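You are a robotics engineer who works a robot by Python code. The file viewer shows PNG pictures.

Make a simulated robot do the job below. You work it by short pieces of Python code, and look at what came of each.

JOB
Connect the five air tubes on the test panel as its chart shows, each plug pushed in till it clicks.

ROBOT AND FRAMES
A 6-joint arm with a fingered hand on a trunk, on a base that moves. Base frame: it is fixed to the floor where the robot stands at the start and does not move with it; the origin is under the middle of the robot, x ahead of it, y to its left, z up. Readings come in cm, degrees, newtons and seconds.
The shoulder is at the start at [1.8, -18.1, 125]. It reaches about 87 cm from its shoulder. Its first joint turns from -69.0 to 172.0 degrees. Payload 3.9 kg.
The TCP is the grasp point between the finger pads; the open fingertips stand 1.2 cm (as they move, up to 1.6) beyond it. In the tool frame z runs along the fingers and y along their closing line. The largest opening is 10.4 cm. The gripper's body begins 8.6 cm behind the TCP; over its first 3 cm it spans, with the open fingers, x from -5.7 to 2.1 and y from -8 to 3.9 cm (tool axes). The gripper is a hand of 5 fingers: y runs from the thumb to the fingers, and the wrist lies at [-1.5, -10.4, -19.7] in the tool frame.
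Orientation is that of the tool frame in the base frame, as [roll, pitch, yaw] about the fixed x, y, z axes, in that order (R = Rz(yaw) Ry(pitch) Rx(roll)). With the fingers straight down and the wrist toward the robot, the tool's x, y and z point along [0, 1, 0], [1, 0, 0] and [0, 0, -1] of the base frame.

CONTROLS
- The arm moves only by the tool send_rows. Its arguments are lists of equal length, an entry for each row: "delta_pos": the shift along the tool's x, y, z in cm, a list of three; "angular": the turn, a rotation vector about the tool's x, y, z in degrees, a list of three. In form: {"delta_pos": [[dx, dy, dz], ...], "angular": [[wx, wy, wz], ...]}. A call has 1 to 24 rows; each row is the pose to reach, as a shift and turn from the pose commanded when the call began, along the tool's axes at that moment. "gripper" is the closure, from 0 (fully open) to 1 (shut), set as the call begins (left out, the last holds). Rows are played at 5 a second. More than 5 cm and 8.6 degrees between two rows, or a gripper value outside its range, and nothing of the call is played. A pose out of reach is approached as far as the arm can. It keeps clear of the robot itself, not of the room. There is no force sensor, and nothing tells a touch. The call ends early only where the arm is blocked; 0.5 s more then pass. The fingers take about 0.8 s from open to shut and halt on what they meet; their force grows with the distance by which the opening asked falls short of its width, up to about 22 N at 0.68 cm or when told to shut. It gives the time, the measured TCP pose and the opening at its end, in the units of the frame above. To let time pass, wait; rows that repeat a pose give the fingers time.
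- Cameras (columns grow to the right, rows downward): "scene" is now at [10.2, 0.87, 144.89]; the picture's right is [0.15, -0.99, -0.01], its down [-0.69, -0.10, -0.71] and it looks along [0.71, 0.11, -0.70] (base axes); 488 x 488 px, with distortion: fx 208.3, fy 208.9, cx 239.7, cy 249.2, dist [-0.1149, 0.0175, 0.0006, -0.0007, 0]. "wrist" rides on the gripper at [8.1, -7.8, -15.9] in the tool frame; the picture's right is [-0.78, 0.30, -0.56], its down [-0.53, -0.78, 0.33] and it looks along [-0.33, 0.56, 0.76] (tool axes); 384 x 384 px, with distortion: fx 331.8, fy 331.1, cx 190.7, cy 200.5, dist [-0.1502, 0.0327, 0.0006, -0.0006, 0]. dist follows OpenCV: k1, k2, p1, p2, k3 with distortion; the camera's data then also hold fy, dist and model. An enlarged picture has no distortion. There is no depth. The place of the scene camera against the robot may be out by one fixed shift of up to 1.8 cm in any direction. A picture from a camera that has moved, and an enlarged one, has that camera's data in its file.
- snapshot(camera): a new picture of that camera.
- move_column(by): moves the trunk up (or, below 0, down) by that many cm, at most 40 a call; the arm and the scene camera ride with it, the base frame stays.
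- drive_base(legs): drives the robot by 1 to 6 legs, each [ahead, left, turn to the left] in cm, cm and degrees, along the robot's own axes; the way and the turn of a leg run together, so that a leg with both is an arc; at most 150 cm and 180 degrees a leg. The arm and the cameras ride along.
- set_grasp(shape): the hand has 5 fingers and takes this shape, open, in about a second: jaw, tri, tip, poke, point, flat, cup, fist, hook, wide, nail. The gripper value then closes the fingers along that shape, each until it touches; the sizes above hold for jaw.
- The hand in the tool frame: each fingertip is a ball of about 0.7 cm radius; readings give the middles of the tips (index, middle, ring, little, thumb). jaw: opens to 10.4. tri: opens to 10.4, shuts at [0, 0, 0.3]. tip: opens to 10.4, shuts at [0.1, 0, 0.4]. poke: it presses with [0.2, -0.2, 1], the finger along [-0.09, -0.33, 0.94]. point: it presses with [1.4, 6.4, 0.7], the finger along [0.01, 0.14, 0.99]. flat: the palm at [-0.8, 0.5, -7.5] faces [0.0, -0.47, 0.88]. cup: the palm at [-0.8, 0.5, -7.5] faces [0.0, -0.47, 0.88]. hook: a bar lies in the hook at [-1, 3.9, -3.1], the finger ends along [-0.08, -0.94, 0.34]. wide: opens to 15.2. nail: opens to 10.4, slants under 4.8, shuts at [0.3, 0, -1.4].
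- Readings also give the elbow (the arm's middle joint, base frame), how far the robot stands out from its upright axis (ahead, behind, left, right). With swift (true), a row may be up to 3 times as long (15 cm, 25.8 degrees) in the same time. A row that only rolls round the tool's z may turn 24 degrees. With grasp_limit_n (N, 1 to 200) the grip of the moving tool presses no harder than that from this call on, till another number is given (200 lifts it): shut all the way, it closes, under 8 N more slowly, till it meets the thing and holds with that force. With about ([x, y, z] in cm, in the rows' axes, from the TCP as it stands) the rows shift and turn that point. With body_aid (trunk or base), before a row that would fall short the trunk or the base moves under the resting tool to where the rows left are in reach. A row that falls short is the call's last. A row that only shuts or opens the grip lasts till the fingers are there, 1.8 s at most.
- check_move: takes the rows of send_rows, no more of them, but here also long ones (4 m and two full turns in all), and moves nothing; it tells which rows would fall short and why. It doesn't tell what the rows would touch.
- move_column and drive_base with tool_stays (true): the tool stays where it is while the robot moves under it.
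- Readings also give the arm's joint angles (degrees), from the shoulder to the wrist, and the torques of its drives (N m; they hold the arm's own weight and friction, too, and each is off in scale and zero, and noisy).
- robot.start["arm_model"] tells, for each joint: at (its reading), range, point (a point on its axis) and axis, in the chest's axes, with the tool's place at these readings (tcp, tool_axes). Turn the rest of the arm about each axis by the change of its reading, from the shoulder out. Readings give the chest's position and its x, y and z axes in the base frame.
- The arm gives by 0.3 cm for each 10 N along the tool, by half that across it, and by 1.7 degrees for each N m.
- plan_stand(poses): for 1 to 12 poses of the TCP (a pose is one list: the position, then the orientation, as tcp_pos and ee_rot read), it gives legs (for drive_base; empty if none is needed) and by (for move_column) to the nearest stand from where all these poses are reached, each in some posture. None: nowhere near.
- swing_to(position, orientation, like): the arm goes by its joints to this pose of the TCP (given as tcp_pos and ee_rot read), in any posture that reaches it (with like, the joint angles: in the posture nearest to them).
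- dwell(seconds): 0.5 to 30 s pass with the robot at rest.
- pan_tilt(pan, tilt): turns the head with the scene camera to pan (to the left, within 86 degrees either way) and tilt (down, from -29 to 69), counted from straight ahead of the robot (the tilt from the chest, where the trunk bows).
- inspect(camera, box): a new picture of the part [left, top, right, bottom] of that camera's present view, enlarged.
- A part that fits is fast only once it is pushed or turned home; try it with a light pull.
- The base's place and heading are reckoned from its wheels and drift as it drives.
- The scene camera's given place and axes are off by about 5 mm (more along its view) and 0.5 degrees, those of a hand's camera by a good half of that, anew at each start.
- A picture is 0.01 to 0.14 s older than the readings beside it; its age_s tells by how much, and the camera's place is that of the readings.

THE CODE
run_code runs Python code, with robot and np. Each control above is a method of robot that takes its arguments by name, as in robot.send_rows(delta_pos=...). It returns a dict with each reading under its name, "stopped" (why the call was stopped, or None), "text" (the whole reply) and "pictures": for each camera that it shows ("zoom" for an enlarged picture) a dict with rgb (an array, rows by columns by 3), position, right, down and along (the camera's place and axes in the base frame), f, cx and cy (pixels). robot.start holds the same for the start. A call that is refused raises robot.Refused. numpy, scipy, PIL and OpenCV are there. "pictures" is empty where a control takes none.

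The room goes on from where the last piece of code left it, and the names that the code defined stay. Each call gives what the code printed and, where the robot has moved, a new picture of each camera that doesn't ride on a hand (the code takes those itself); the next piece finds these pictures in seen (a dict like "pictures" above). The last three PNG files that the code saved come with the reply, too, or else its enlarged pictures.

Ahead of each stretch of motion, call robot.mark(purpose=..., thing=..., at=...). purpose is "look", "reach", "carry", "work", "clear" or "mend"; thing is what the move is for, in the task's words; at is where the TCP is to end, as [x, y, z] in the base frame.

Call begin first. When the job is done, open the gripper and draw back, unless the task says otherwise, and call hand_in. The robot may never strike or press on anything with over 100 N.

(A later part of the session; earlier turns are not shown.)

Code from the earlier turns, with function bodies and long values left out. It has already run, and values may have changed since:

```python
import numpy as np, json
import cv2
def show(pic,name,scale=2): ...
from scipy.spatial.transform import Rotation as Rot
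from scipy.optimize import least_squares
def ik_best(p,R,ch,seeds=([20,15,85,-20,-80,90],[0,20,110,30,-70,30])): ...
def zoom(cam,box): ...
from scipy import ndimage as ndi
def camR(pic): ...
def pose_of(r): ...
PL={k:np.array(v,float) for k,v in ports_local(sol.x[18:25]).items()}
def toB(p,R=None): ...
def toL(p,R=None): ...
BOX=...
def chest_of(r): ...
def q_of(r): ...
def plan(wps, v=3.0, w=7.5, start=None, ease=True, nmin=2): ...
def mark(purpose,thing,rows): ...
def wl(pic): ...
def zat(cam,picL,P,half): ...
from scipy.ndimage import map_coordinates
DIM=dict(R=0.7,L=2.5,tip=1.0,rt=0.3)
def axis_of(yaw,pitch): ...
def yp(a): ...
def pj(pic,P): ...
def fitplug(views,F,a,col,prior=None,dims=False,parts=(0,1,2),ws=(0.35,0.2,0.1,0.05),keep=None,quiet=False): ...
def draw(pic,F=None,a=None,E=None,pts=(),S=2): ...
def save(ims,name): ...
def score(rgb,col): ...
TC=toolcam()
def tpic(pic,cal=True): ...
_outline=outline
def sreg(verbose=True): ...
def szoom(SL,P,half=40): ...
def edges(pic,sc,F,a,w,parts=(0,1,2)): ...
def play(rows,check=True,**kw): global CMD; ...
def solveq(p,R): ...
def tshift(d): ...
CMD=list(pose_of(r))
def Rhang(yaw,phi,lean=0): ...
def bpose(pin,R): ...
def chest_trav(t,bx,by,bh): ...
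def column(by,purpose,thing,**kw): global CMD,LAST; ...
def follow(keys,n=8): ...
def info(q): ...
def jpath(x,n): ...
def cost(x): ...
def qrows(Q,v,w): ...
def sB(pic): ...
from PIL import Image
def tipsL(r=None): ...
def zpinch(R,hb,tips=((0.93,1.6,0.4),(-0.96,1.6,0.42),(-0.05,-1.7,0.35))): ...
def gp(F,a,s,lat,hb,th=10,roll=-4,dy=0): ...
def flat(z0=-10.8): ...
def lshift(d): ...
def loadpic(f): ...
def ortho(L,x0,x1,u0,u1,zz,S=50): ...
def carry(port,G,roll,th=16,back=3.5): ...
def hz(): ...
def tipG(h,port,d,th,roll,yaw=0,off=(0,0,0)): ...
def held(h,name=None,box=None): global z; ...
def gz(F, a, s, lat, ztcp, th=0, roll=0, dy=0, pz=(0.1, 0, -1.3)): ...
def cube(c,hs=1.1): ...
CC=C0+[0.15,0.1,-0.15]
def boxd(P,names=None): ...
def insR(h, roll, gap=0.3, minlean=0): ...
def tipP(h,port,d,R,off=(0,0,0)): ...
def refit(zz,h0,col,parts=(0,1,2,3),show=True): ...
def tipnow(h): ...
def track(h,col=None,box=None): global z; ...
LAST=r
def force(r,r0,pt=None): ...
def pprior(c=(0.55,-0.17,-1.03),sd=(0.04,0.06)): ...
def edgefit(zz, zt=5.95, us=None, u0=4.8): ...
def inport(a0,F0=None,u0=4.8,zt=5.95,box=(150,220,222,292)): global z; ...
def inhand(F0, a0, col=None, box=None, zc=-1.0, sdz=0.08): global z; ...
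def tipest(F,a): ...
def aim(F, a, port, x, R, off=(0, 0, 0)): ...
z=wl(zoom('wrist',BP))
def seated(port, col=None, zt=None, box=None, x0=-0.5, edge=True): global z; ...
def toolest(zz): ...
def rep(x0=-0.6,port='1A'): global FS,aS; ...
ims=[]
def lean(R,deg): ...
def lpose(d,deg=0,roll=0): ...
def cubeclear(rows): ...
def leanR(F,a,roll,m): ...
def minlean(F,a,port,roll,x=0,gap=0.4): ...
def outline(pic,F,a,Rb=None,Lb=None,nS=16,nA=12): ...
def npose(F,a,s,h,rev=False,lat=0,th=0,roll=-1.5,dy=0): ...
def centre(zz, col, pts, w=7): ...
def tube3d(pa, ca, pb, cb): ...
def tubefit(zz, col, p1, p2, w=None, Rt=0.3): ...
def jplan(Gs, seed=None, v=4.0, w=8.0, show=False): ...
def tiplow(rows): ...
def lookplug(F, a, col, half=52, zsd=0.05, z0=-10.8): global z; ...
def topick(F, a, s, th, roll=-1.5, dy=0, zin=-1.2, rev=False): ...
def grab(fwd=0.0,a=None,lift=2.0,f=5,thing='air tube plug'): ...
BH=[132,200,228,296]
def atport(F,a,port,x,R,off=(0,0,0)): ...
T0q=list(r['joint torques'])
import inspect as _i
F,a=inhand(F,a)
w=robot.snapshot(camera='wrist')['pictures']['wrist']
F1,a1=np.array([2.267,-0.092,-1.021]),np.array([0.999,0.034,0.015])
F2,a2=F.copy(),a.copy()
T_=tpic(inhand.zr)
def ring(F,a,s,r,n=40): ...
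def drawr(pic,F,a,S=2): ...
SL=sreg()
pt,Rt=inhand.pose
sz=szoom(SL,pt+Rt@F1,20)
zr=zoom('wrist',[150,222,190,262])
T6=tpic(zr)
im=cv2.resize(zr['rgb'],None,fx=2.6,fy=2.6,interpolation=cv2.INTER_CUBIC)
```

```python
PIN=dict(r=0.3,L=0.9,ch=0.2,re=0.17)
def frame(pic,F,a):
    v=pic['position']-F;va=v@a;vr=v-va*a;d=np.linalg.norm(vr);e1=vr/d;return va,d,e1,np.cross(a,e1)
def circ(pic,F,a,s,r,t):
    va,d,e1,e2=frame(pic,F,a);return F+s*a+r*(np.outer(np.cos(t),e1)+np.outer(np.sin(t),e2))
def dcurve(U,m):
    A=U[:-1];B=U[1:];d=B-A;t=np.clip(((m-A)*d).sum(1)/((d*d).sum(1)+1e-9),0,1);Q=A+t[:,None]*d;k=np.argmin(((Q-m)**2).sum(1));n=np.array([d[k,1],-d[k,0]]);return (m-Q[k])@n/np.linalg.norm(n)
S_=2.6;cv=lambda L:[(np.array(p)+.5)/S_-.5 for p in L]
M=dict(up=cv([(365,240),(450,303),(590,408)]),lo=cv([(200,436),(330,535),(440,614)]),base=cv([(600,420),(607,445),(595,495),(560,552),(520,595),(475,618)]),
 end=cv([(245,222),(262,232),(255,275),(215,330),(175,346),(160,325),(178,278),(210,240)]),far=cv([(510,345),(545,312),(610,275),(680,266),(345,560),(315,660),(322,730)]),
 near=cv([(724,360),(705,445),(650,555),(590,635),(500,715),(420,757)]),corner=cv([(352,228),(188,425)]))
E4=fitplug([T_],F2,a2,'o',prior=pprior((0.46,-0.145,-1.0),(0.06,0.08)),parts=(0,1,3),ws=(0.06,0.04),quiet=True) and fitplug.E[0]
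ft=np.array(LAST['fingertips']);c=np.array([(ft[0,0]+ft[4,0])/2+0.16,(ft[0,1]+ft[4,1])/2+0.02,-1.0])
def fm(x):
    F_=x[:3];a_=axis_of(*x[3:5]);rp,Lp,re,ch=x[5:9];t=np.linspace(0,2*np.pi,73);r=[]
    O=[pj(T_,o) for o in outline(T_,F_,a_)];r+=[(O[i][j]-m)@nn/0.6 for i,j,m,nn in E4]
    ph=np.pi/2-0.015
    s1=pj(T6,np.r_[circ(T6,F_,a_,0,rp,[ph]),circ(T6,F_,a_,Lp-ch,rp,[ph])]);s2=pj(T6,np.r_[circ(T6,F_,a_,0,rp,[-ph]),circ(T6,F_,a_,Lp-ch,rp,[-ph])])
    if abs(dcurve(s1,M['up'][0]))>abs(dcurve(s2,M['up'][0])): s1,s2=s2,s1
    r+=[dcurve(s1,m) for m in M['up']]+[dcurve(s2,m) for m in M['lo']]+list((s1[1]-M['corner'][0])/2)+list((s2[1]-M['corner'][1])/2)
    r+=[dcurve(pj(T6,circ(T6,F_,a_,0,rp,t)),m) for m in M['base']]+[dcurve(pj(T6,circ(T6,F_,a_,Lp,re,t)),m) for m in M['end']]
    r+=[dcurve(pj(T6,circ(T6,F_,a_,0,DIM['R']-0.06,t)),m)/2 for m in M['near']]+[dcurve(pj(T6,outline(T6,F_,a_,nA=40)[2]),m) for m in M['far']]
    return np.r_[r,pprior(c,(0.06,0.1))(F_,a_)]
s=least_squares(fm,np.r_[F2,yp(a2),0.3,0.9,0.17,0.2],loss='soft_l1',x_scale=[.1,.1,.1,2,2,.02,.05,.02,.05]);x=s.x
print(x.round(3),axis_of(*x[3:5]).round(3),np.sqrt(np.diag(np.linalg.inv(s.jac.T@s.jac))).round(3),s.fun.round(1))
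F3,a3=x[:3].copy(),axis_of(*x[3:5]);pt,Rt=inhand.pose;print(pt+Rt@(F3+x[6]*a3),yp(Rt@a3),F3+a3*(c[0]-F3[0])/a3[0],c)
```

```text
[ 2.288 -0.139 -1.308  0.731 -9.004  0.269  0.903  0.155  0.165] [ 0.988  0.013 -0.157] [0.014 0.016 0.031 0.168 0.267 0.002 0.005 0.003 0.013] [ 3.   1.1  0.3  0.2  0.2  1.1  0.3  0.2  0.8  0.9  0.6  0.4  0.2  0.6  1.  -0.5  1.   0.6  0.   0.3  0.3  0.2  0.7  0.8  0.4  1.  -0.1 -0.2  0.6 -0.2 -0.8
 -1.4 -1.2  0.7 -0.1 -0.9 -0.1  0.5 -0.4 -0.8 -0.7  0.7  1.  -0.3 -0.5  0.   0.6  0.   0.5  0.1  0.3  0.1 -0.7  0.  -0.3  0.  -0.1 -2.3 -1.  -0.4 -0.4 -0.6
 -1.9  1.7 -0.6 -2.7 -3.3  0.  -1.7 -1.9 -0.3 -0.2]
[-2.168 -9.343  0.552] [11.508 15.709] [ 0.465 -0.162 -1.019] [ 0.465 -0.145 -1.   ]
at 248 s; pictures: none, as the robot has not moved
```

```python
PIN=dict(r=0.269,L=0.903,ch=0.165,re=0.155);TIP=0.9;DIM['tip']=0.9
def curves(pic,F,a):
    # named lists of 3D points along the visible edges of a plug
    va,d,e1,e2=frame(pic,F,a);O=outline(pic,F,a,nS=16,nA=20);rp,Lp,ch,re=PIN['r'],PIN['L'],PIN['ch'],PIN['re'];C=dict(s1=O[0],s2=O[1],front=O[2],rear=O[3])
    s=np.linspace(0.03,Lp-ch,8);cr=lambda s_,r,t:F+s_*a+r*(np.outer(np.cos(t),e1)+np.outer(np.sin(t),e2))
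    for k,sg in (('p1',1),('p2',-1)):
        C[k]=F+np.outer(s,a)+sg*rp*e2;t=np.linspace(0.2,0.8,3)[:,None];C['c'+k]=F+(Lp-ch+t*ch)*a+sg*(rp+t*(re-rp))*e2
    C['end']=cr(Lp,re,np.linspace(np.pi/2+0.3,1.5*np.pi-0.3,6) if va>Lp else np.linspace(-1.3,1.3,6))
    if va>0.5: C['base']=cr(0,rp,np.linspace(-1.35,1.35,10));C['near']=cr(0,DIM['R']-0.06,np.linspace(-1.2,1.2,10))
    return C
def visible(pic,F,a,C):
    va,d,e1,e2=frame(pic,F,a);V={k:np.ones(len(v),bool) for k,v in C.items()}
    if va>0: V['front']=np.abs((C['front']-F)@e2)>PIN['r']+0.04
    else:
        s0=np.sqrt(DIM['R']**2-PIN['r']**2)*(-va)/d
        for k in('p1','p2','cp1','cp2'): V[k]=(C[k]-F)@a>s0+0.03
    V['rear']=np.abs((C['rear']-F)@e2)>0.42 if va>-DIM['L'] else np.abs((C['rear']-F)@e2)>0.42
    return V
def gedges(pic,img,F,a,w,keep=None):
    C=curves(pic,F,a);V=visible(pic,F,a,C);out=[];ss=np.arange(-w-1.5,w+1.51,0.25);N=img.shape[0]
    for k,P_ in C.items():
        u=pj(pic,P_);t=np.gradient(u,axis=0);nn=np.c_[t[:,1],-t[:,0]];nn/=np.linalg.norm(nn,axis=1)[:,None]+1e-9;tt=np.c_[-nn[:,1],nn[:,0]]
        for j in np.where(V[k])[0]:
            if keep and not keep(k,P_[j],u[j]): continue
            pts=u[j]+np.outer(ss,nn[j])
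            if pts.min()<2 or pts.max()>N-3: continue
            pr=sum(np.array([map_coordinates(img[...,c],[(pts+o*tt[j])[:,1],(pts+o*tt[j])[:,0]],order=1) for c in range(3)]).T for o in(-1.5,0,1.5))/3
            g=ndi.gaussian_filter1d(np.linalg.norm(pr[8:]-pr[:-8],axis=1),1.5);sx=ss[4:-4]
            pk=[i for i in range(1,len(g)-1) if g[i]>=g[i-1] and g[i]>g[i+1] and g[i]>(3 if k=='near' else 7)]
            if not pk: continue
            i=max(pk,key=lambda i:np.sqrt(min(g[i],60))*np.exp(-0.5*(sx[i]/w)**2));dk=0.5*(g[i-1]-g[i+1])/(g[i-1]-2*g[i]+g[i+1]-1e-9)
            out.append((k,j,u[j]+nn[j]*(sx[i]+0.25*dk),nn[j],g[i]))
    return out
def fit2(pic,F,a,prior,keep=None,ws=(0.12,0.06,0.035),img=None):
    img=cv2.GaussianBlur(pic['rgb'].astype(np.float32),(0,0),0.8) if img is None else img;x=np.r_[F,yp(np.array(a,float))]
    for wc in ws:
        ppc=pic['f']/((x[:3]-pic['position'])@pic['along']);E=gedges(pic,img,x[:3],axis_of(*x[3:5]),max(2,wc*ppc),keep);ks=sorted(set(e[0] for e in E))
        G={k:(np.array([e[1] for e in E if e[0]==k]),np.array([e[2] for e in E if e[0]==k]),np.array([e[3] for e in E if e[0]==k])) for k in ks}
        def rr(x):
            C=curves(pic,x[:3],axis_of(*x[3:5]));return np.concatenate([((pj(pic,C[k][G[k][0]])-G[k][1])*G[k][2]).sum(1) if k in C else np.full(len(G[k][0]),3.) for k in ks]+[np.zeros(0)])
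        def f(x):
            r=rr(x)/0.7;sc_=max(1,wc*12);return np.r_[np.sign(r)*sc_*np.sqrt(np.log1p((r/sc_)**2)),prior(x[:3],axis_of(*x[3:5]))]
        s=least_squares(f,x,x_scale=[.1,.1,.1,2,2],max_nfev=15);x=s.x
    r=rr(x);g=np.concatenate([[e[4] for e in E if e[0]==k] for k in ks]+[np.zeros(0)]);sc=float((np.exp(-0.5*(r/0.8)**2)*np.minimum(g/15,1)).sum())-0.25*float((prior(x[:3],axis_of(*x[3:5]))**2).sum())
    return x[:3].copy(),axis_of(*x[3:5]),sc,E
def best2(pic,F,a,prior,keep=None,tilts=(0,6,-6),shifts=(0,0.15,-0.15),piv=-1.5):
    img=cv2.GaussianBlur(pic['rgb'].astype(np.float32),(0,0),0.8);va,d,e1,e2=frame(pic,F,a);res_=[]
    for t in tilts:
        for sh in shifts:
            a_=a*np.cos(np.radians(t))+e1*np.sin(np.radians(t));res_.append(fit2(pic,F+piv*a-piv*a_+sh*a_,a_,prior,keep,img=img))
    res_.sort(key=lambda r:-r[2]);best2.all=res_;return res_[0]
def draw2(pic,F,a,pts=(),S=2):
    im=cv2.resize(pic['rgb'],None,fx=S,fy=S,interpolation=cv2.INTER_CUBIC).copy();C=curves(pic,F,a);V=visible(pic,F,a,C);T2=lambda u:tuple(int(round(x)) for x in (u+.5)*S-.5)
    for k in C:
        for u in pj(pic,C[k][V[k]]) if V[k].any() else []: cv2.circle(im,T2(u),1,(0,255,0),-1)
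    for P_ in pts: cv2.drawMarker(im,T2(pj(pic,P_)[0]),(255,0,0),cv2.MARKER_CROSS,10,1)
    return im
_inhand=inhand
def inhand2(F0,a0,col=None,box=None,zc=-1.0,sdz=0.1,keep=None,pre=True):
    global z
    zr=zoom('wrist',box or BH);T_=tpic(zr);ft=np.array(LAST['fingertips']);inhand.zr=zr
    c=np.array([(ft[0,0]+ft[4,0])/2+0.16,(ft[0,1]+ft[4,1])/2+0.02,zc]);pr=pprior(c,(0.06,sdz));a0=np.array(a0,float)/np.linalg.norm(a0)
    z=wl(zr);Rt=camR(z)@camR(T_).T;pt=z['position']-Rt@T_['position'];inhand.pose=(pt,Rt)
    k2=(lambda k,P_,u:keep(k,pt+Rt@P_,u)) if keep else None
    b=best2(T_,np.array(F0,float),a0,pr,k2)
    if pre and b[2]<70:
        F_,a_=fitplug([T_],c+a0*(F0[0]-c[0]),a0,col or held.col,prior=pr,parts=(0,1,2,3),ws=(0.35,0.2,0.1,0.05),quiet=True);b2=best2(T_,F_,a_,pr,k2,tilts=(0,6,-6,12))
        if b2[2]>b[2]: b=b2
    F_,a_,sc,E=b;inhand.n=sc;p,R=toL(*pose_of(LAST));pc,Rc=toL(*CMD);t_=F_+TIP*a_
    print('hand F',F_.round(2),a_.round(3),'score %.0f'%sc,'zc %.2f'%(F_+a_*(c[0]-F_[0])/a_[0])[2],'| tip by cam',(pt+Rt@t_).round(2),'by tcp',(p+R@t_).round(2),'by cmd',(pc+Rc@t_).round(2),np.round(yp(Rt@a_),1))
    z['im']=draw2(T_,F_,a_);return F_,a_
import time;t0=time.time()
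F,a=inhand2(F1,a1);print(time.time()-t0,[(round(r[2]),np.round(yp(r[1]),1).tolist()) for r in best2.all]);save([z['im']],'z.png')
```

```text
hand F [ 2.28 -0.13 -1.28] [ 0.99   0.024 -0.136] score 72 zc -1.03 | tip by cam [-2.16 -9.38  0.52] by tcp [-2.11 -9.23  0.31] by cmd [-2.11 -9.33  0.54] [10.3 15. ]
6.571338176727295 [(72, [1.4, -7.8]), (70, [1.3, -8.0]), (70, [1.3, -8.1]), (38, [1.3, -4.4]), (37, [5.8, 1.0]), (28, [7.2, 6.8]), (28, [3.0, -0.6]), (22, [2.8, -1.0]), (22, [3.3, 6.0])]
at 248 s; pictures: z.png
```

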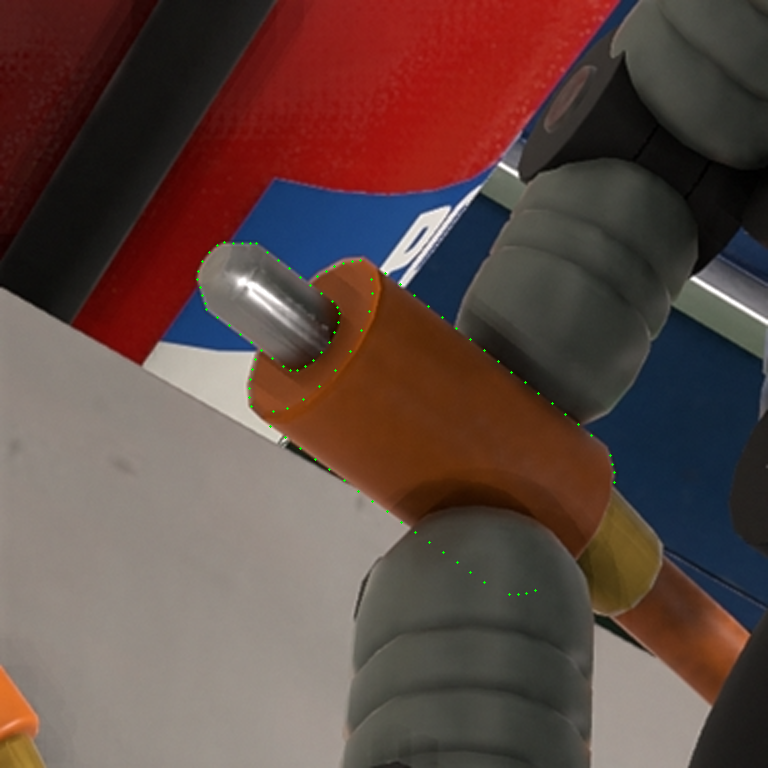

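```python
F=np.array([2.285,-0.135,-1.295]);a=np.array([0.989,0.018,-0.147]);a/=np.linalg.norm(a)
pc,Rc=toL(*CMD);print('axis in tool',(Rc.T@[1,0,0]).round(3),'cam',z['position'].round(2),BOX)
tip0=np.array([-2.14,-9.33,0.43]);aL=Rc@a;print(aL)
tgt=PL['2B']-0.6*aL;rows=plan([lshift(tgt-tip0)],v=0.7);print(cubeclear(rows),cubeclear([toB(*lshift(PL['2B']+[0.3,0,0]-(tip0-2.72*aL)-[1.8,0,0]))]))
mark('carry','orange air tube plug to valve 2B',rows);r=play(rows+[rows[-1]],check=False)
F_,a_=inhand2(F,a,pre=False);print(force(LAST,T0q),z['position']);im1=z['im']
w=wl(robot.snapshot(camera='wrist')['pictures']['wrist'])
save([im1,draw(w,pts=[np.array([0,u,5.95]) for u in np.arange(-14,4,2.)])],'z.png')
```

```text
axis in tool [0.983 0.053 0.177] cam [ 0.07  4.68 10.38] {'panel': (array([  4.992, -24.   , -12.48 ]), array([ 8.64, 35.52, 76.8 ])), 'valve': (array([  0.   , -12.096,  -2.112]), array([ 5.76 , 12.096,  6.24 ])), 'nest': (array([ 0. ,  7.5, 11.9]), array([ 5.7 , 23.5 , 19.85])), 'rail': (array([  0. , -16.5,  11.9]), array([ 5.7 , -0.6 , 19.85])), 'reg': (array([ 0.   , 24.   , -2.112]), array([ 5.76 , 32.928,  6.24 ])), 'knob': (array([ 0.96, 26.88, -6.72]), array([ 4.32, 30.24,  9.6 ])), 'table': (array([-25.44 , -23.424, -15.36 ]), array([  5.76 ,  35.424, -11.4  ])), 'ext': (array([ -9., -45., -45.]), array([  6., -27.,  -3.])), 'exthead': (array([ -6., -52.,  -4.]), array([  2., -30.,   7.])), 'rod1': (array([ 1.5, -1. , 14.9]), array([ 3.5,  3.5, 16.9])), 'rod2': (array([ 1.5, 23. , 14.9]), array([ 3.5, 27.6, 16.9]))}
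[0.947 0.18  0.266]
(1.0626287254971114, 'nest') (0.04048313085492605, 'panel')
t 249.6 pinch [ -3.46 -10.27  -0.64] err [-0.12 -0.05 -0.18] [-0.   0.1  0.1] gap 0.76 q [ 35.   8.  67. -56. -81.  82.] stopped None
hand F [ 2.04 -0.38 -1.63] [ 0.914 -0.139 -0.382] score 17 zc -0.97 | tip by cam [-1.08 -9.22  0.14] by tcp [-1.08 -9.19  0.04] by cmd [-0.96 -9.14  0.22] [26.9 22.6]
(array([-0.5,  0.6,  0.3]), array([-0.2, -0.2, -0.1, -0.1,  0. ,  0. ])) [1.621 4.278 9.718]
at 250 s; pictures: scene, z.png
```

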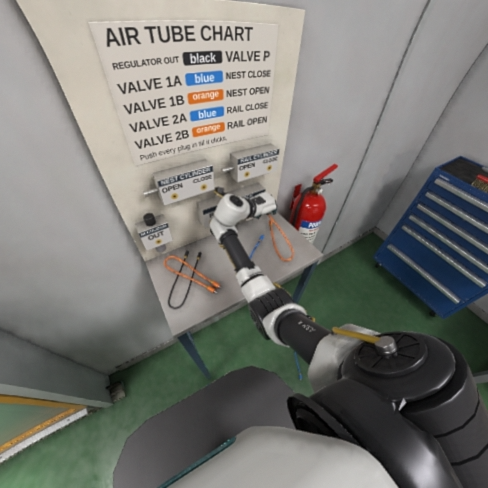

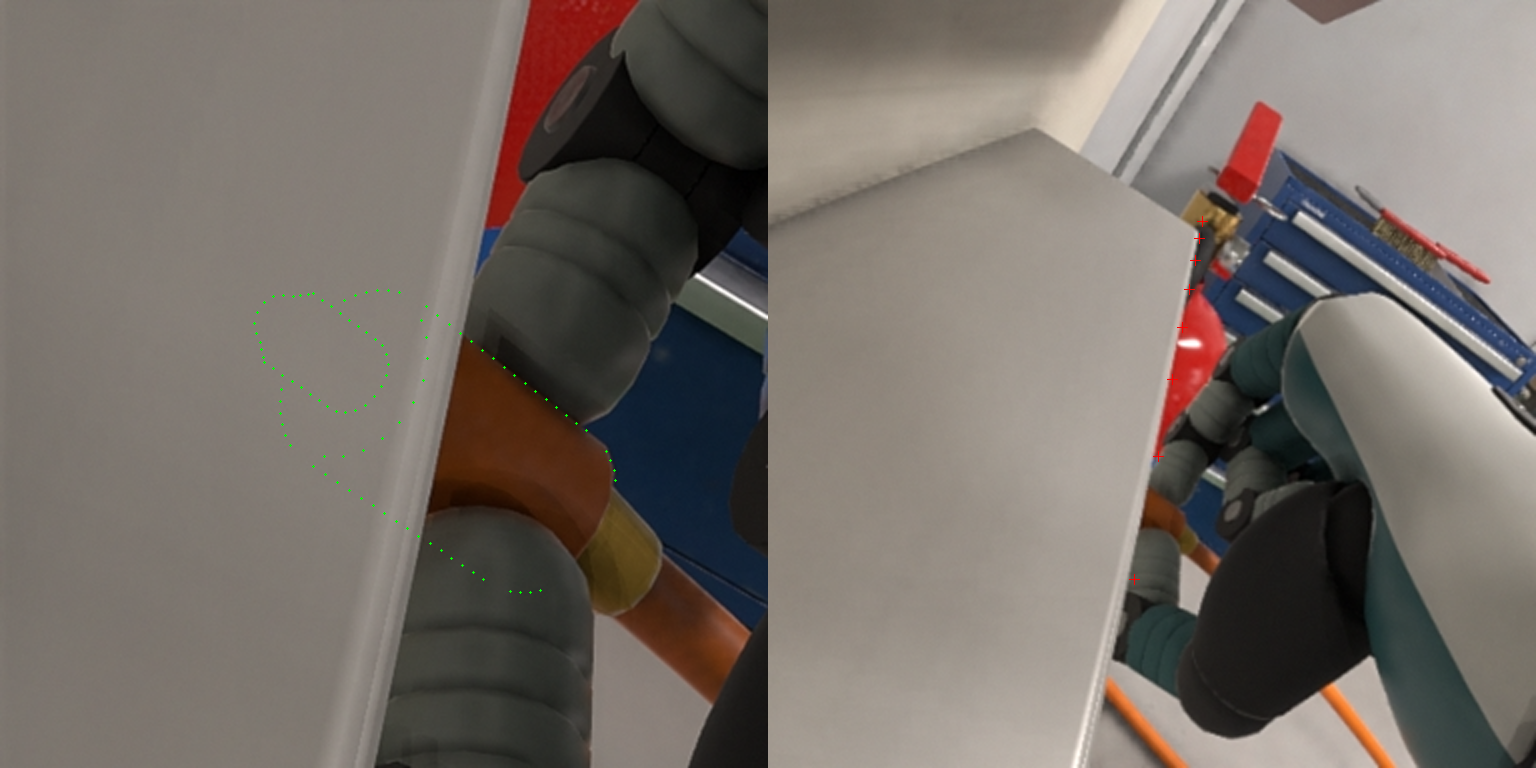

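```python
def tips3(F,a):
    zr=zoom('wrist',BH);zz=wl(zr);pt,Rt=toolest(zz);p,R=toL(*pose_of(LAST));pc,Rc=toL(*CMD);t_=F+TIP*a
    dx=edgefit(zz,5.95,u0=float((pt+Rt@F)[1])+5)
    print('tip cam',(pt+Rt@t_).round(2),'tcp',(p+R@t_).round(2),'cmd',(pc+Rc@t_).round(2),'edge dx %.2f'%dx,'force',force(LAST,T0q)[0]);return zz
zz=tips3(F,a)
pic=robot.snapshot(camera='wrist')['pictures']['wrist'];w=wl(pic)
c1=wl(zat('wrist',w,np.array([0,-12,5.95]),32));c2=wl(zat('wrist',w,np.array([5,-12,5.95]),32))
save([draw(c1,pts=[np.array([0,u,5.95]) for u in np.arange(-12,-8,0.5)]+[np.array([x,-12,5.95]) for x in np.arange(0,5.1,0.5)]),draw(c2,pts=[np.array([5,u,5.95]) for u in np.arange(-12,-8,0.5)]+[np.array([x,-12,5.95]) for x in np.arange(0,5.1,0.5)])],'z.png')
```

```text
tip cam [-0.66 -9.77 -0.11] tcp [-0.66 -9.73 -0.22] cmd [-0.54 -9.69 -0.03] edge dx -0.05 force [-0.5  0.6  0.3]
at 250 s; pictures: z.png
```

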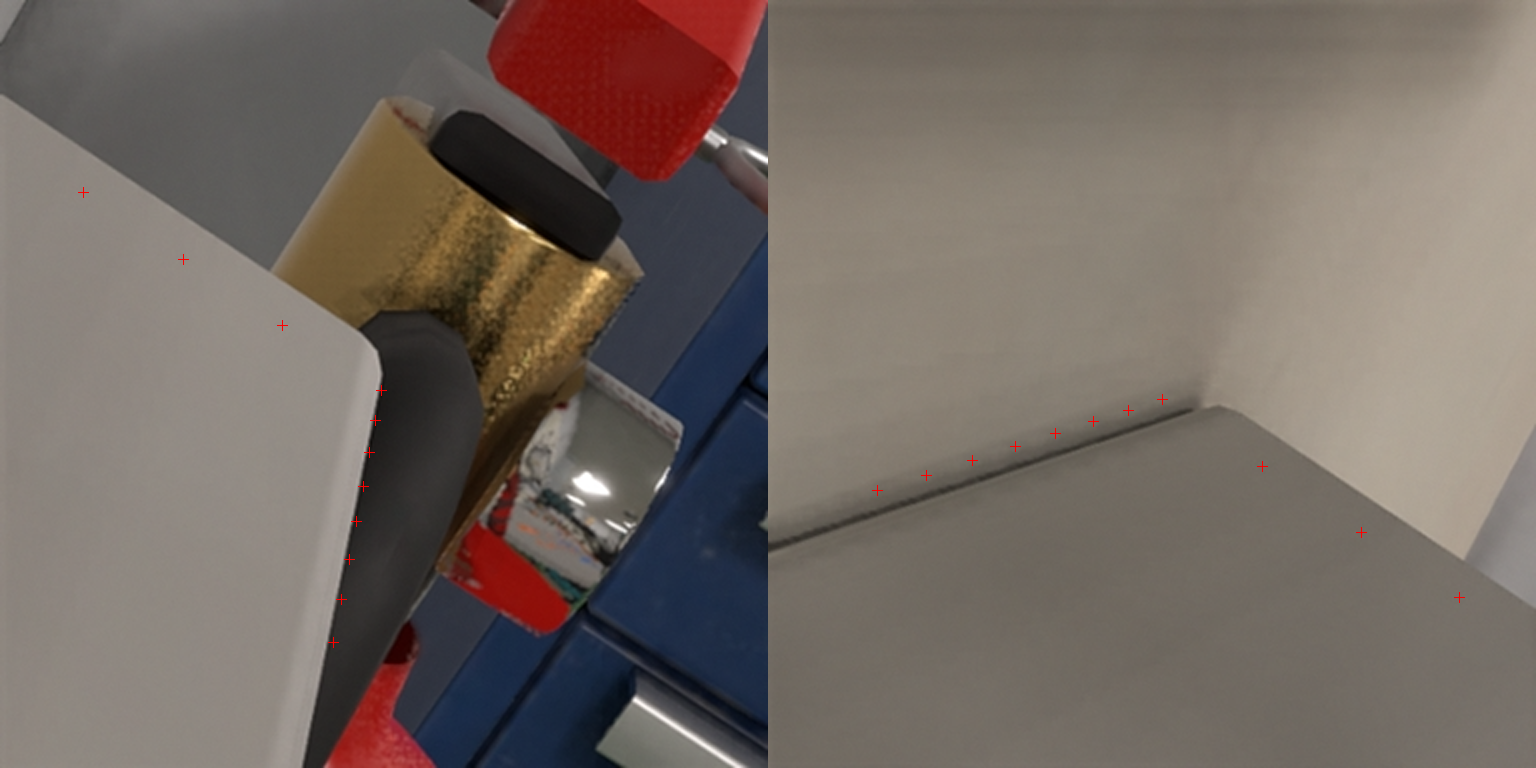

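```python
rows=plan([lshift(0.88*aL+[0,0.02,0])],v=0.4);mark('work','orange air tube plug into valve 2B',rows);r=play(rows+[rows[-1]],check=False)
zz=tips3(F,a);print(LAST['fingertips'][0],LAST['fingertips'][4]);save([draw2(tpic(zoom('wrist',BH)),F,a)],'z.png')
```

```text
t 251.2 pinch [ -2.64 -10.15  -0.38] err [-0.14 -0.1  -0.14] [-0.   0.1  0.1] gap 0.75 q [ 37.   8.  65. -57. -81.  82.] stopped None
tip cam [ 0.23 -9.75  0.16] tcp [ 0.15 -9.61  0.05] cmd [ 0.29 -9.51  0.2 ] edge dx -0.09 force [0.5 2.8 1.5]
[0.4, 1.01, -1.3] [0.2, -1.44, -1.53]
at 251 s; pictures: scene, z.png
```

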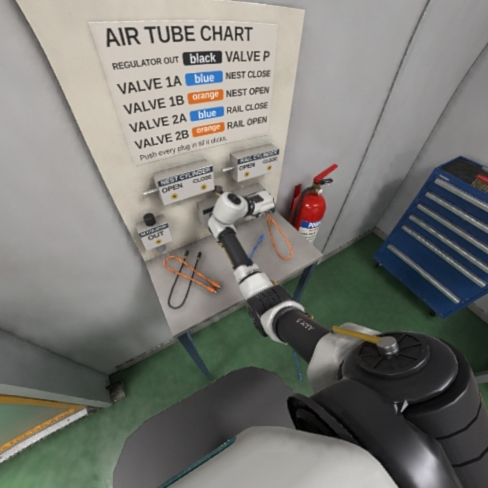

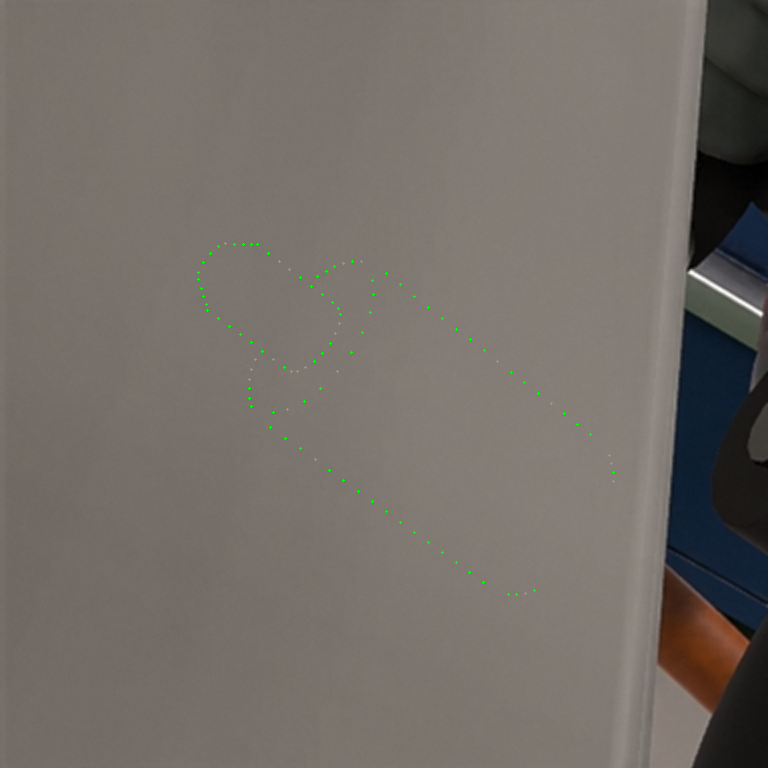

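```python
PA=np.array([0.46,-0.16,-1.02])  # pinch point on the plug's axis, tool frame
def pose_about(d,R2=None,pt=None):
    p,R=toL(*CMD);pt=PA if pt is None else pt;R2=R if R2 is None else R2;return p+R@pt+np.array(d,float)-R2@pt,R2
def leany(deg):
    p,R=toL(*CMD);return R@Rot.from_euler('y',deg,degrees=True).as_matrix()
for dg in (3,-3): print(dg,(leany(dg).T@[1,0,0]).round(3),leany(dg)@(CC-PA))
R3=leany(3);G=pose_about([0.08,0.53,0.66],R3);rows=plan([G],v=0.3,w=2)
print(len(rows),cubeclear(rows),cubeclear([toB(G[0]+[0.9,0,0],G[1])]))
if (R3.T@[1,0,0])[2]>0.2:
    r=play(rows+[rows[-1]],check=False)
    def pin3():
        zr=zoom('wrist',BH);zz=wl(zr);pt,Rt=toolest(zz);p,R=toL(*pose_of(LAST));pc,Rc=toL(*CMD);dx=edgefit(zz,5.95,u0=float((pt+Rt@PA)[1])+5)
        print('pinch cam',(pt+Rt@PA).round(2),'tcp',(p+R@PA).round(2),'cmd',(pc+Rc@PA).round(2),'edge dx %.2f'%dx,'force',force(LAST,T0q)[0],'gap',LAST['finger_gap']);return zz
    zz=pin3();w=wl(robot.snapshot(camera='wrist')['pictures']['wrist']);save([draw(zz),draw(w)],'z.png')
```

```text
3 [0.972 0.053 0.228] [ 3.879 15.556 11.302]
-3 [0.991 0.053 0.125] [ 5.662 15.382 10.775]
4 (0.28038201162671245, 'nest') (0.2803820116267032, 'nest')
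t 252.5 pinch [-2.42 -9.54  0.26] err [ 0.03 -0.01 -0.16] [ 0.2 -0.2  0. ] gap 0.76 q [ 36.   8.  68. -56. -80.  83.] stopped None
pinch cam [-2.31 -9.54  0.27] tcp [-2.2  -9.49 -0.03] cmd [-2.23 -9.48  0.13] edge dx 0.03 force [1.  0.9 0.9] gap 0.76
at 252 s; pictures: scene, z.png
```

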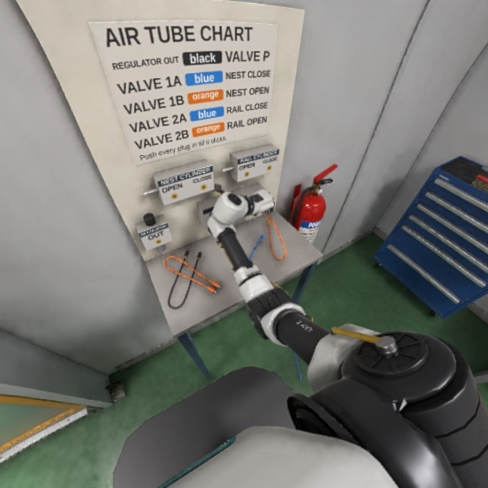

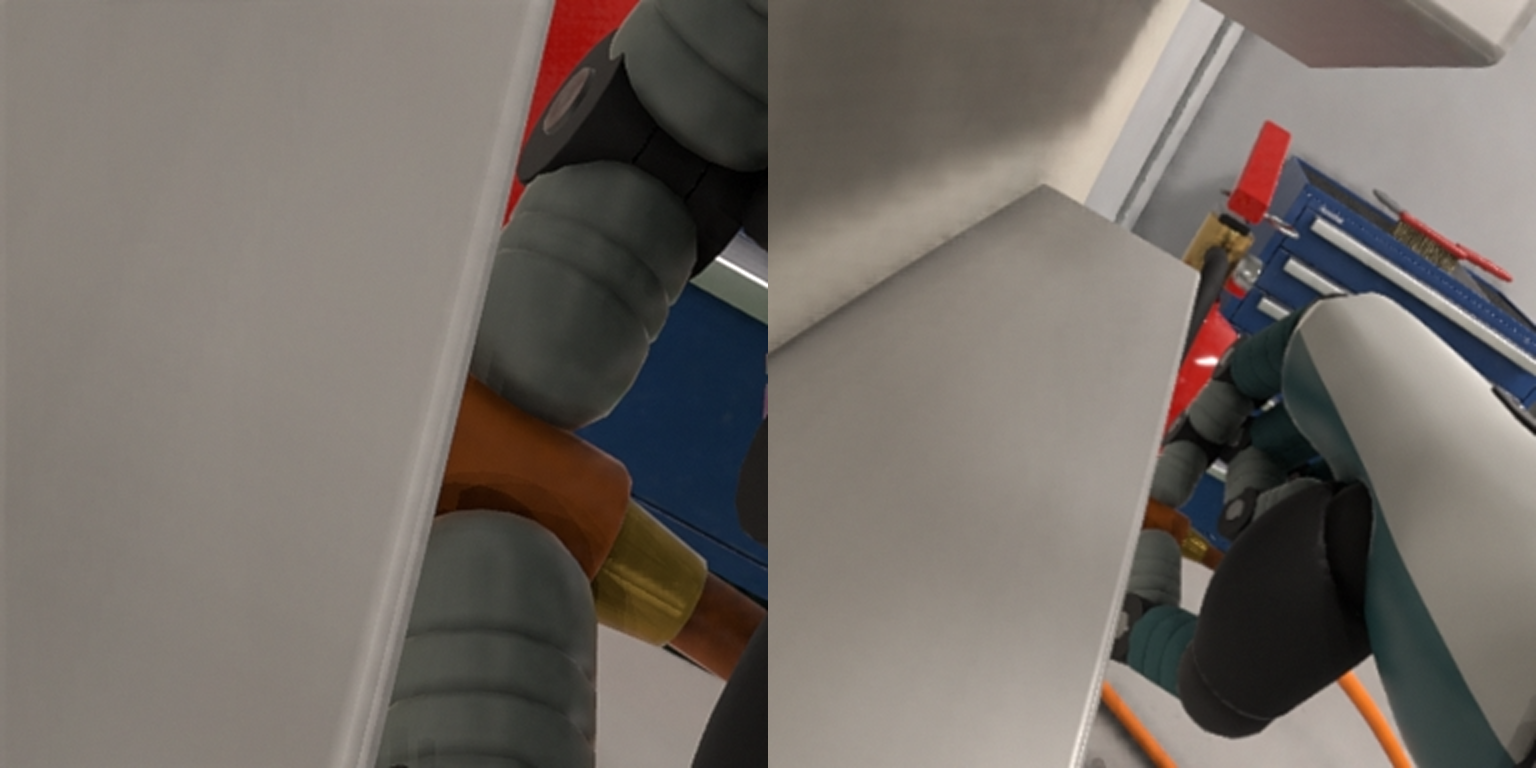

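```python
cv2_=lambda L:[(np.array(p)+.5)/2-.5 for p in L]
zr=zoom('wrist',BH);Tn=tpic(zr)
def fer(pic,F,a,r1,r2,Lf):
    va,d,e1,e2=frame(pic,F,a);t=np.linspace(0.2,0.9,6)[:,None];C={}
    for k,sg in(('f1',1),('f2',-1)): C[k]=F-(DIM['L']+t*Lf)*a+sg*(r1+t*(r2-r1))*e2
    C['fe']=circ(pic,F,a,-DIM['L']-Lf,r2,np.linspace(-1.35,1.35,10));return C
def ff(x):
    C=fer(T_,F,a,*x);U={k:pj(T_,v) for k,v in C.items()};m1=cv2_([(614,489),(637,518),(659,547)]);k='f1' if abs(dcurve(U['f1'],m1[0]))<abs(dcurve(U['f2'],m1[0])) else 'f2'
    return [dcurve(U[k],m) for m in m1]+[dcurve(U['fe'],m) for m in cv2_([(662,562),(655,583),(642,602),(620,614)])]
s=least_squares(ff,[0.45,0.36,0.7]);print(s.x,s.fun.round(1))
FER=list(s.x)
_curves=curves
def curves(pic,F,a):
    C=_curves(pic,F,a);C.update(fer(pic,F,a,*FER));va,d,e1,e2=frame(pic,F,a)
    if va>-DIM['L']: C['rear']=outline(pic,F,a,nA=20)[3]
    return C
_visible=visible
def visible(pic,F,a,C):
    V=_visible(pic,F,a,C);V['rear'][:]=True if (pic['position']-F)@a>-DIM['L'] else V['rear'];return V
zz=wl(zr);dx=edgefit(zz,5.95,u0=-4.6);U=pj(zz,np.array([[-dx,-8,5.95],[-dx,0,5.95]]));n_=np.array([U[1,1]-U[0,1],U[0,0]-U[1,0]]);n_/=np.linalg.norm(n_);n_*=np.sign((pj(zz,[-1,-4,5.95])[0]-U[0])@n_)
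kp=lambda k,P_,u:(u-U[0])@n_>4
Fh,ah=inhand2(PA+1.75*np.array([0.985,0.05,0.16]),[0.985,0.05,0.16],keep=kp,pre=False);print([(round(r[2]),r[0].round(2).tolist(),np.round(yp(r[1]),1).tolist()) for r in best2.all]);save([draw2(T_,F,a),z['im']],'z.png')
```

```text
[0.506 0.321 0.86 ] [-0.1  0.2  0.  -0.3  0.  -0.3  0.6]
hand F [ 2.02 -0.09 -0.72] [0.989 0.073 0.13 ] score 28 zc -0.93 | tip by cam [ 0.17 -9.48  0.41] by tcp [ 0.28 -9.43  0.11] by cmd [ 0.26 -9.42  0.26] [1.5 5.7]
[(28, [2.02, -0.09, -0.72], [4.2, 7.5]), (27, [2.02, -0.09, -0.73], [4.3, 7.3]), (26, [2.0, -0.17, -0.66], [2.1, 8.5]), (17, [2.11, -0.15, -1.06], [0.0, -1.9]), (16, [2.11, -0.24, -1.23], [-2.8, -7.6]), (14, [2.06, -0.04, -0.74], [4.1, 9.2]), (10, [2.33, -0.1, -0.97], [2.0, 1.9]), (8, [2.32, 0.07, -0.68], [6.8, 10.0]), (7, [2.3, -0.03, -0.86], [3.7, 4.7])]
at 252 s; pictures: z.png
```

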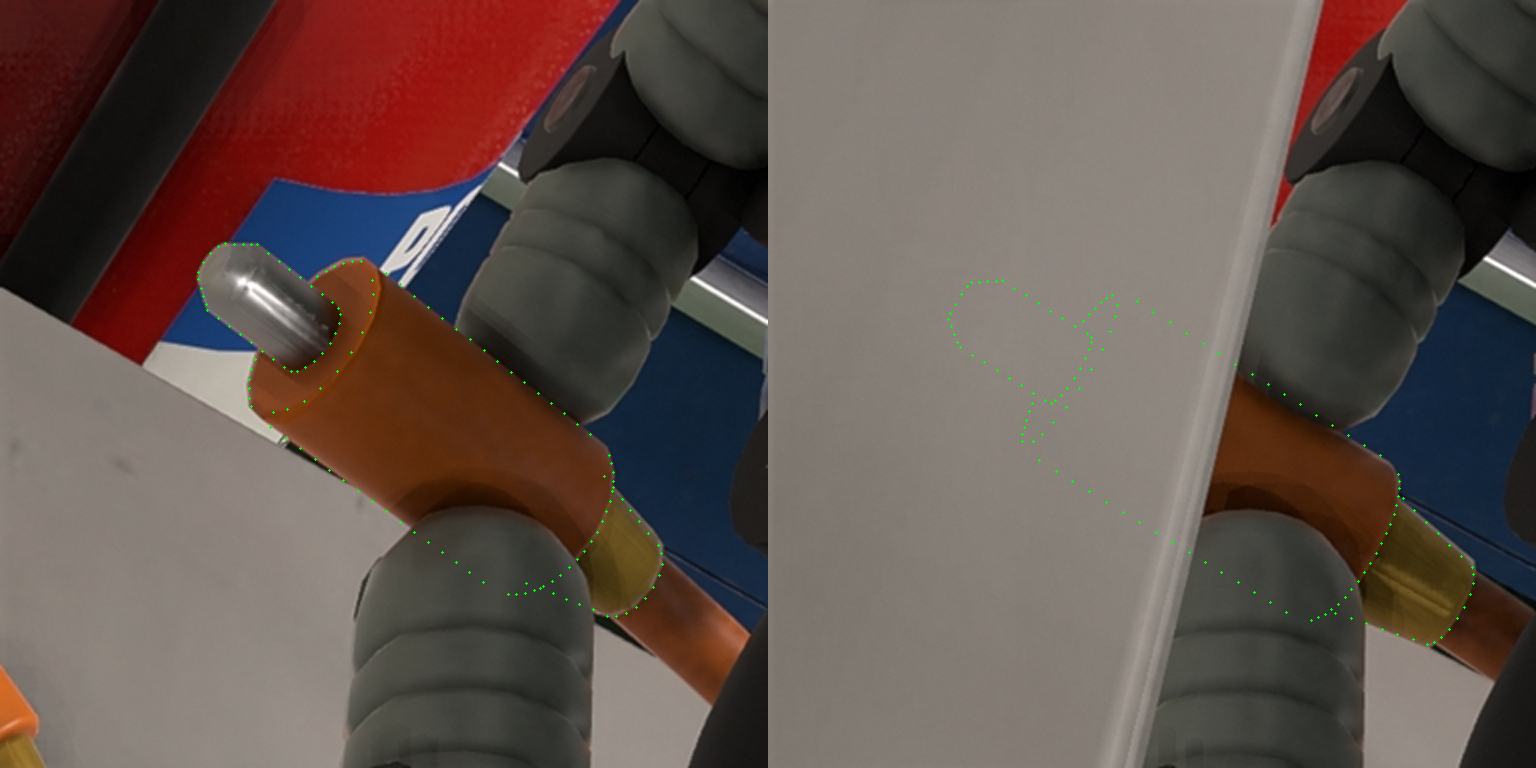

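```python
def edgekeep(u0):
    zz=wl(zoom('wrist',BH));dx=edgefit(zz,ZTOP,u0=u0);U=pj(zz,np.array([[-dx,u0-4,ZTOP],[-dx,u0+4,ZTOP]]));n_=np.array([U[1,1]-U[0,1],U[0,0]-U[1,0]]);n_/=np.linalg.norm(n_);n_*=np.sign((pj(zz,[-1,u0,ZTOP])[0]-U[0])@n_)
    return dx,(lambda k,P_,u:(u-U[0])@n_>4)
ZTOP=5.95
def stat(u0=-4.6,fit=True):
    global Fh,ah
    dx,kp=edgekeep(u0);print('edge dx %.2f'%dx,'force',force(LAST,T0q)[0],'gap',LAST['finger_gap'])
    Fh,ah=inhand2(Fh,ah,keep=kp,pre=False);pt,Rt=inhand.pose;print('   F by edge gauge %.2f'%((pt+Rt@Fh)[0]+dx),'pinch',(pt+Rt@PA+[dx,0,0]).round(2));ims.append(z['im'])
ims=[]
rows=plan([lshift([0.36,0,0])],v=0.2);print(cubeclear(rows));r=play(rows+[rows[-1]],check=False);stat();save(ims,'z.png')
```

```text
(0.2803820116267075, 'nest')
t 253.4 pinch [-2.19 -9.55  0.26] err [-0.11 -0.02 -0.16] [ 0.1 -0.1 -0.1] gap 0.76 q [ 36.   8.  67. -56. -80.  83.] stopped None
edge dx -0.15 force [4.  2.2 1. ] gap 0.76
hand F [ 1.79 -0.11 -0.76] [0.991 0.072 0.112] score 29 zc -0.91 | tip by cam [ 0.32 -9.39  0.15] by tcp [ 0.27 -9.44  0.11] by cmd [ 0.38 -9.41  0.26] [2.  6.5]
   F by edge gauge -0.73 pinch [-2.08 -9.46  0.02]
at 253 s; pictures: scene, z.png
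```

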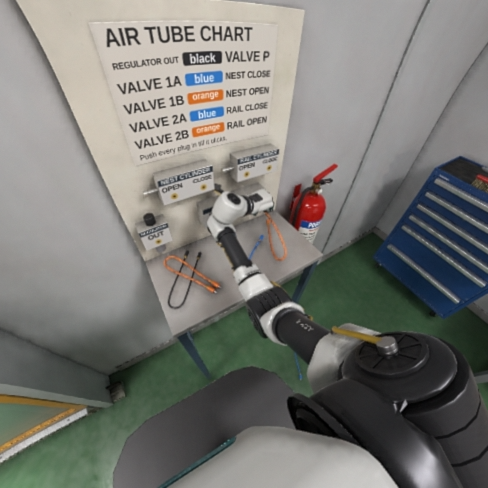

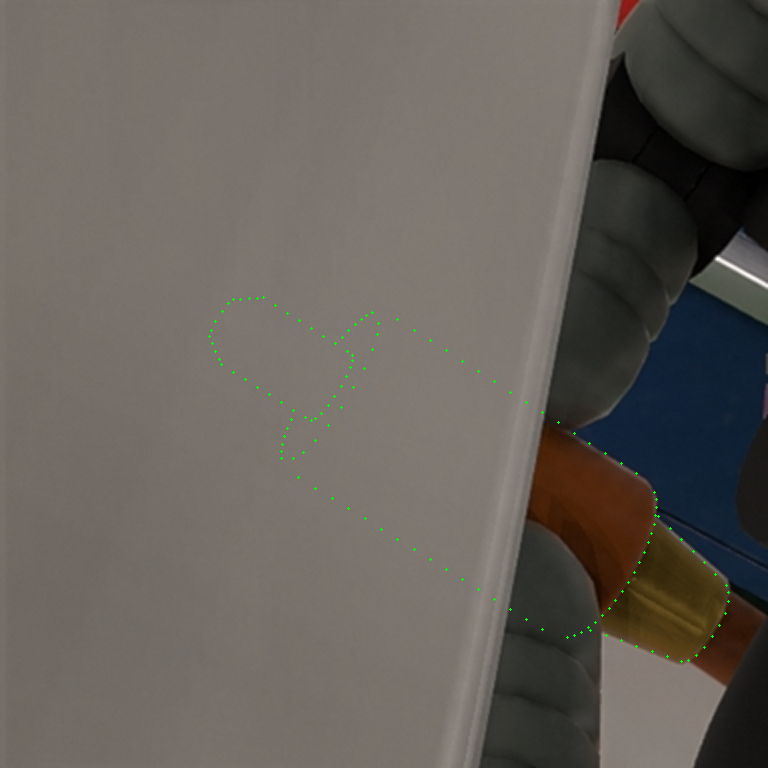

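```python
print(CC,z['position'])
Rx=lambda d:Rot.from_euler('x',d,degrees=True).as_matrix()
for dg in (8,10):
  for rl in (0,-2,-4,-6):
    G=pose_about([-0.08,0,0],Rx(rl)@leany(dg));rows=plan([G],v=0.3,w=3);print(dg,rl,cubeclear(rows),cubeclear([toB(G[0]+[0.7,0,0],G[1])]),(G[0]+G[1]@TC[0]).round(2),ik_best(*toB(*G),chest_of(LAST),seeds=[q_of(LAST)]))
```

```text
[  8.616  -8.311 -16.888] [ 2.124  5.125 10.883]
8 0 (0.1567475822159814, 'nest') (0.1381449612949416, 'nest') [-0.52  5.17 11.06] (array([ 31.727,   9.045,  72.5  , -53.789, -73.8  ,  87.122]), np.float64(0.002575075649520776))
8 -2 (0.06257000638944739, 'nest') (0.06424394702170488, 'nest') [-0.52  5.55 10.55] (array([ 31.367,   8.801,  71.781, -56.214, -72.859,  88.028]), np.float64(0.0029599014386868286))
8 -4 (-0.00833927014943292, 'nest') (-0.03866051352472333, 'nest') [-0.52  5.9  10.01] (array([ 31.017,   8.596,  71.028, -58.648, -71.966,  89.009]), np.float64(0.0037895443211736707))
8 -6 (0.006427862111392457, 'nest') (0.1727504222213163, 'nest') [-0.52  6.24  9.47] (array([ 30.68 ,   8.427,  70.243, -61.092, -71.125,  90.063]), np.float64(0.005345816743015253))
10 0 (0.14835180084792832, 'nest') (0.1441029484160481, 'nest') [-1.1   5.17 11.13] (array([ 30.576,   9.403,  73.822, -53.29 , -72.373,  88.194]), np.float64(0.0057599862852422915))
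10 -2 (-0.037984107872551576, 'nest') (-0.037984107872562234, 'nest') [-1.1   5.55 10.61] (array([ 30.221,   9.166,  73.097, -55.729, -71.414,  89.092]), np.float64(0.006267866961863266))
10 -4 (-0.05851555030827704, 'nest') (-0.09518857547159776, 'nest') [-1.1   5.9  10.08] (array([ 29.875,   8.967,  72.34 , -58.179, -70.503,  90.068]), np.float64(0.007368237543575039))
10 -6 (-0.01163217624736923, 'nest') (0.31039407993503565, 'nest') [-1.1   6.24  9.53] (array([ 29.541,   8.806,  71.553, -60.64 , -69.645,  91.117]), np.float64(0.009298825847759092))
at 253 s; pictures: none, as the robot has not moved
```

```python
for dg in (8,10):
  for rl in (1,2,3,4,6):
    G=pose_about([-0.08,0,0],Rx(rl)@leany(dg));rows=plan([G],v=0.3,w=3);print(dg,rl,cubeclear(rows),cubeclear([toB(G[0]+[0.7,0,0],G[1])]),(G[0]+G[1]@TC[0]).round(2))
```

```text
8 1 (0.13815956148130482, 'nest') (0.13815956148129693, 'nest') [-0.52  4.98 11.32]
8 2 (0.18256594016905572, 'nest') (0.19218282392340527, 'nest') [-0.52  4.78 11.57]
8 3 (0.21370962695104517, 'nest') (0.2839063428161701, 'nest') [-0.52  4.58 11.82]
8 4 (0.21720496248943313, 'nest') (0.49345320746924415, 'nest') [-0.52  4.37 12.06]
8 6 (0.2723229941776935, 'nest') (0.9275514789045953, 'nest') [-0.52  3.95 12.54]
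10 1 (0.11563098472445393, 'nest') (0.11495541183216318, 'nest') [-1.1   4.98 11.38]
10 2 (0.1788458865598522, 'nest') (0.14060494793365375, 'nest') [-1.1   4.78 11.63]
10 3 (0.18982136125427856, 'nest') (0.28140677172375916, 'nest') [-1.1   4.58 11.88]
10 4 (0.21432897938279188, 'nest') (0.4924130992977265, 'nest') [-1.1   4.37 12.12]
10 6 (0.2583917089711901, 'nest') (0.9294308023928899, 'nest') [-1.1   3.94 12.6 ]
at 253 s; pictures: none, as the robot has not moved
```

```python
G=pose_about([-0.1,0,0],Rx(5)@leany(10));rows=plan([G],v=1,w=3);mark('look','orange plug at valve 2B',rows);r=play(rows+[rows[-1]],check=False)
ims=[];print(force(LAST,T0q)[0])
aa=toL(*CMD)[1].T@np.array([1,0,0.03]);Fh,ah=inhand2(PA+[0,0,0.08]+1.33*aa,aa,pre=False,box=[128,204,224,300]);print([(round(r[2]),r[0].round(2).tolist(),np.round(yp(r[1]),1).tolist()) for r in best2.all])
zz=wl(zat('wrist',wl(robot.snapshot(camera='wrist')['pictures']['wrist']),PL['2B']+[-0.5,0,0],28));t=np.linspace(0,6.28,16)
save([z['im'],draw(zz,pts=[PL['2B']+[0,0.3*np.cos(x),0.3*np.sin(x)] for x in t[::2]])],'z.png')
```

```text
t 254.6 pinch [-2.16 -9.67  0.31] err [ 0.04 -0.1  -0.06] [-0.   0.4 -0.2] gap 0.76 q [ 32.  10.  76. -48. -76.  86.] stopped None
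[0.5 1.8 0.5]
hand F [ 1.64 -0.   -0.31] [0.96  0.082 0.268] score 53 zc -0.66 | tip by cam [ 0.12 -9.79  0.08] by tcp [ 0.35 -9.73  0.03] by cmd [ 0.3  -9.62  0.11] [1.1 7.2]
[(53, [1.64, -0.0, -0.31], [4.9, 15.6]), (33, [1.75, -0.07, -0.45], [4.9, 21.6]), (31, [1.99, -0.25, -0.81], [-0.4, 13.7]), (31, [1.78, -0.09, -0.52], [4.8, 21.7]), (28, [1.83, -0.02, -0.35], [6.0, 25.9]), (27, [1.98, -0.22, -0.76], [2.7, 17.2]), (27, [1.42, 0.07, -0.24], [11.4, 34.7]), (22, [1.64, -0.21, -0.82], [-1.6, 9.0]), (17, [1.76, -0.27, -0.94], [-0.1, 13.1])]
at 255 s; pictures: scene, z.png
```

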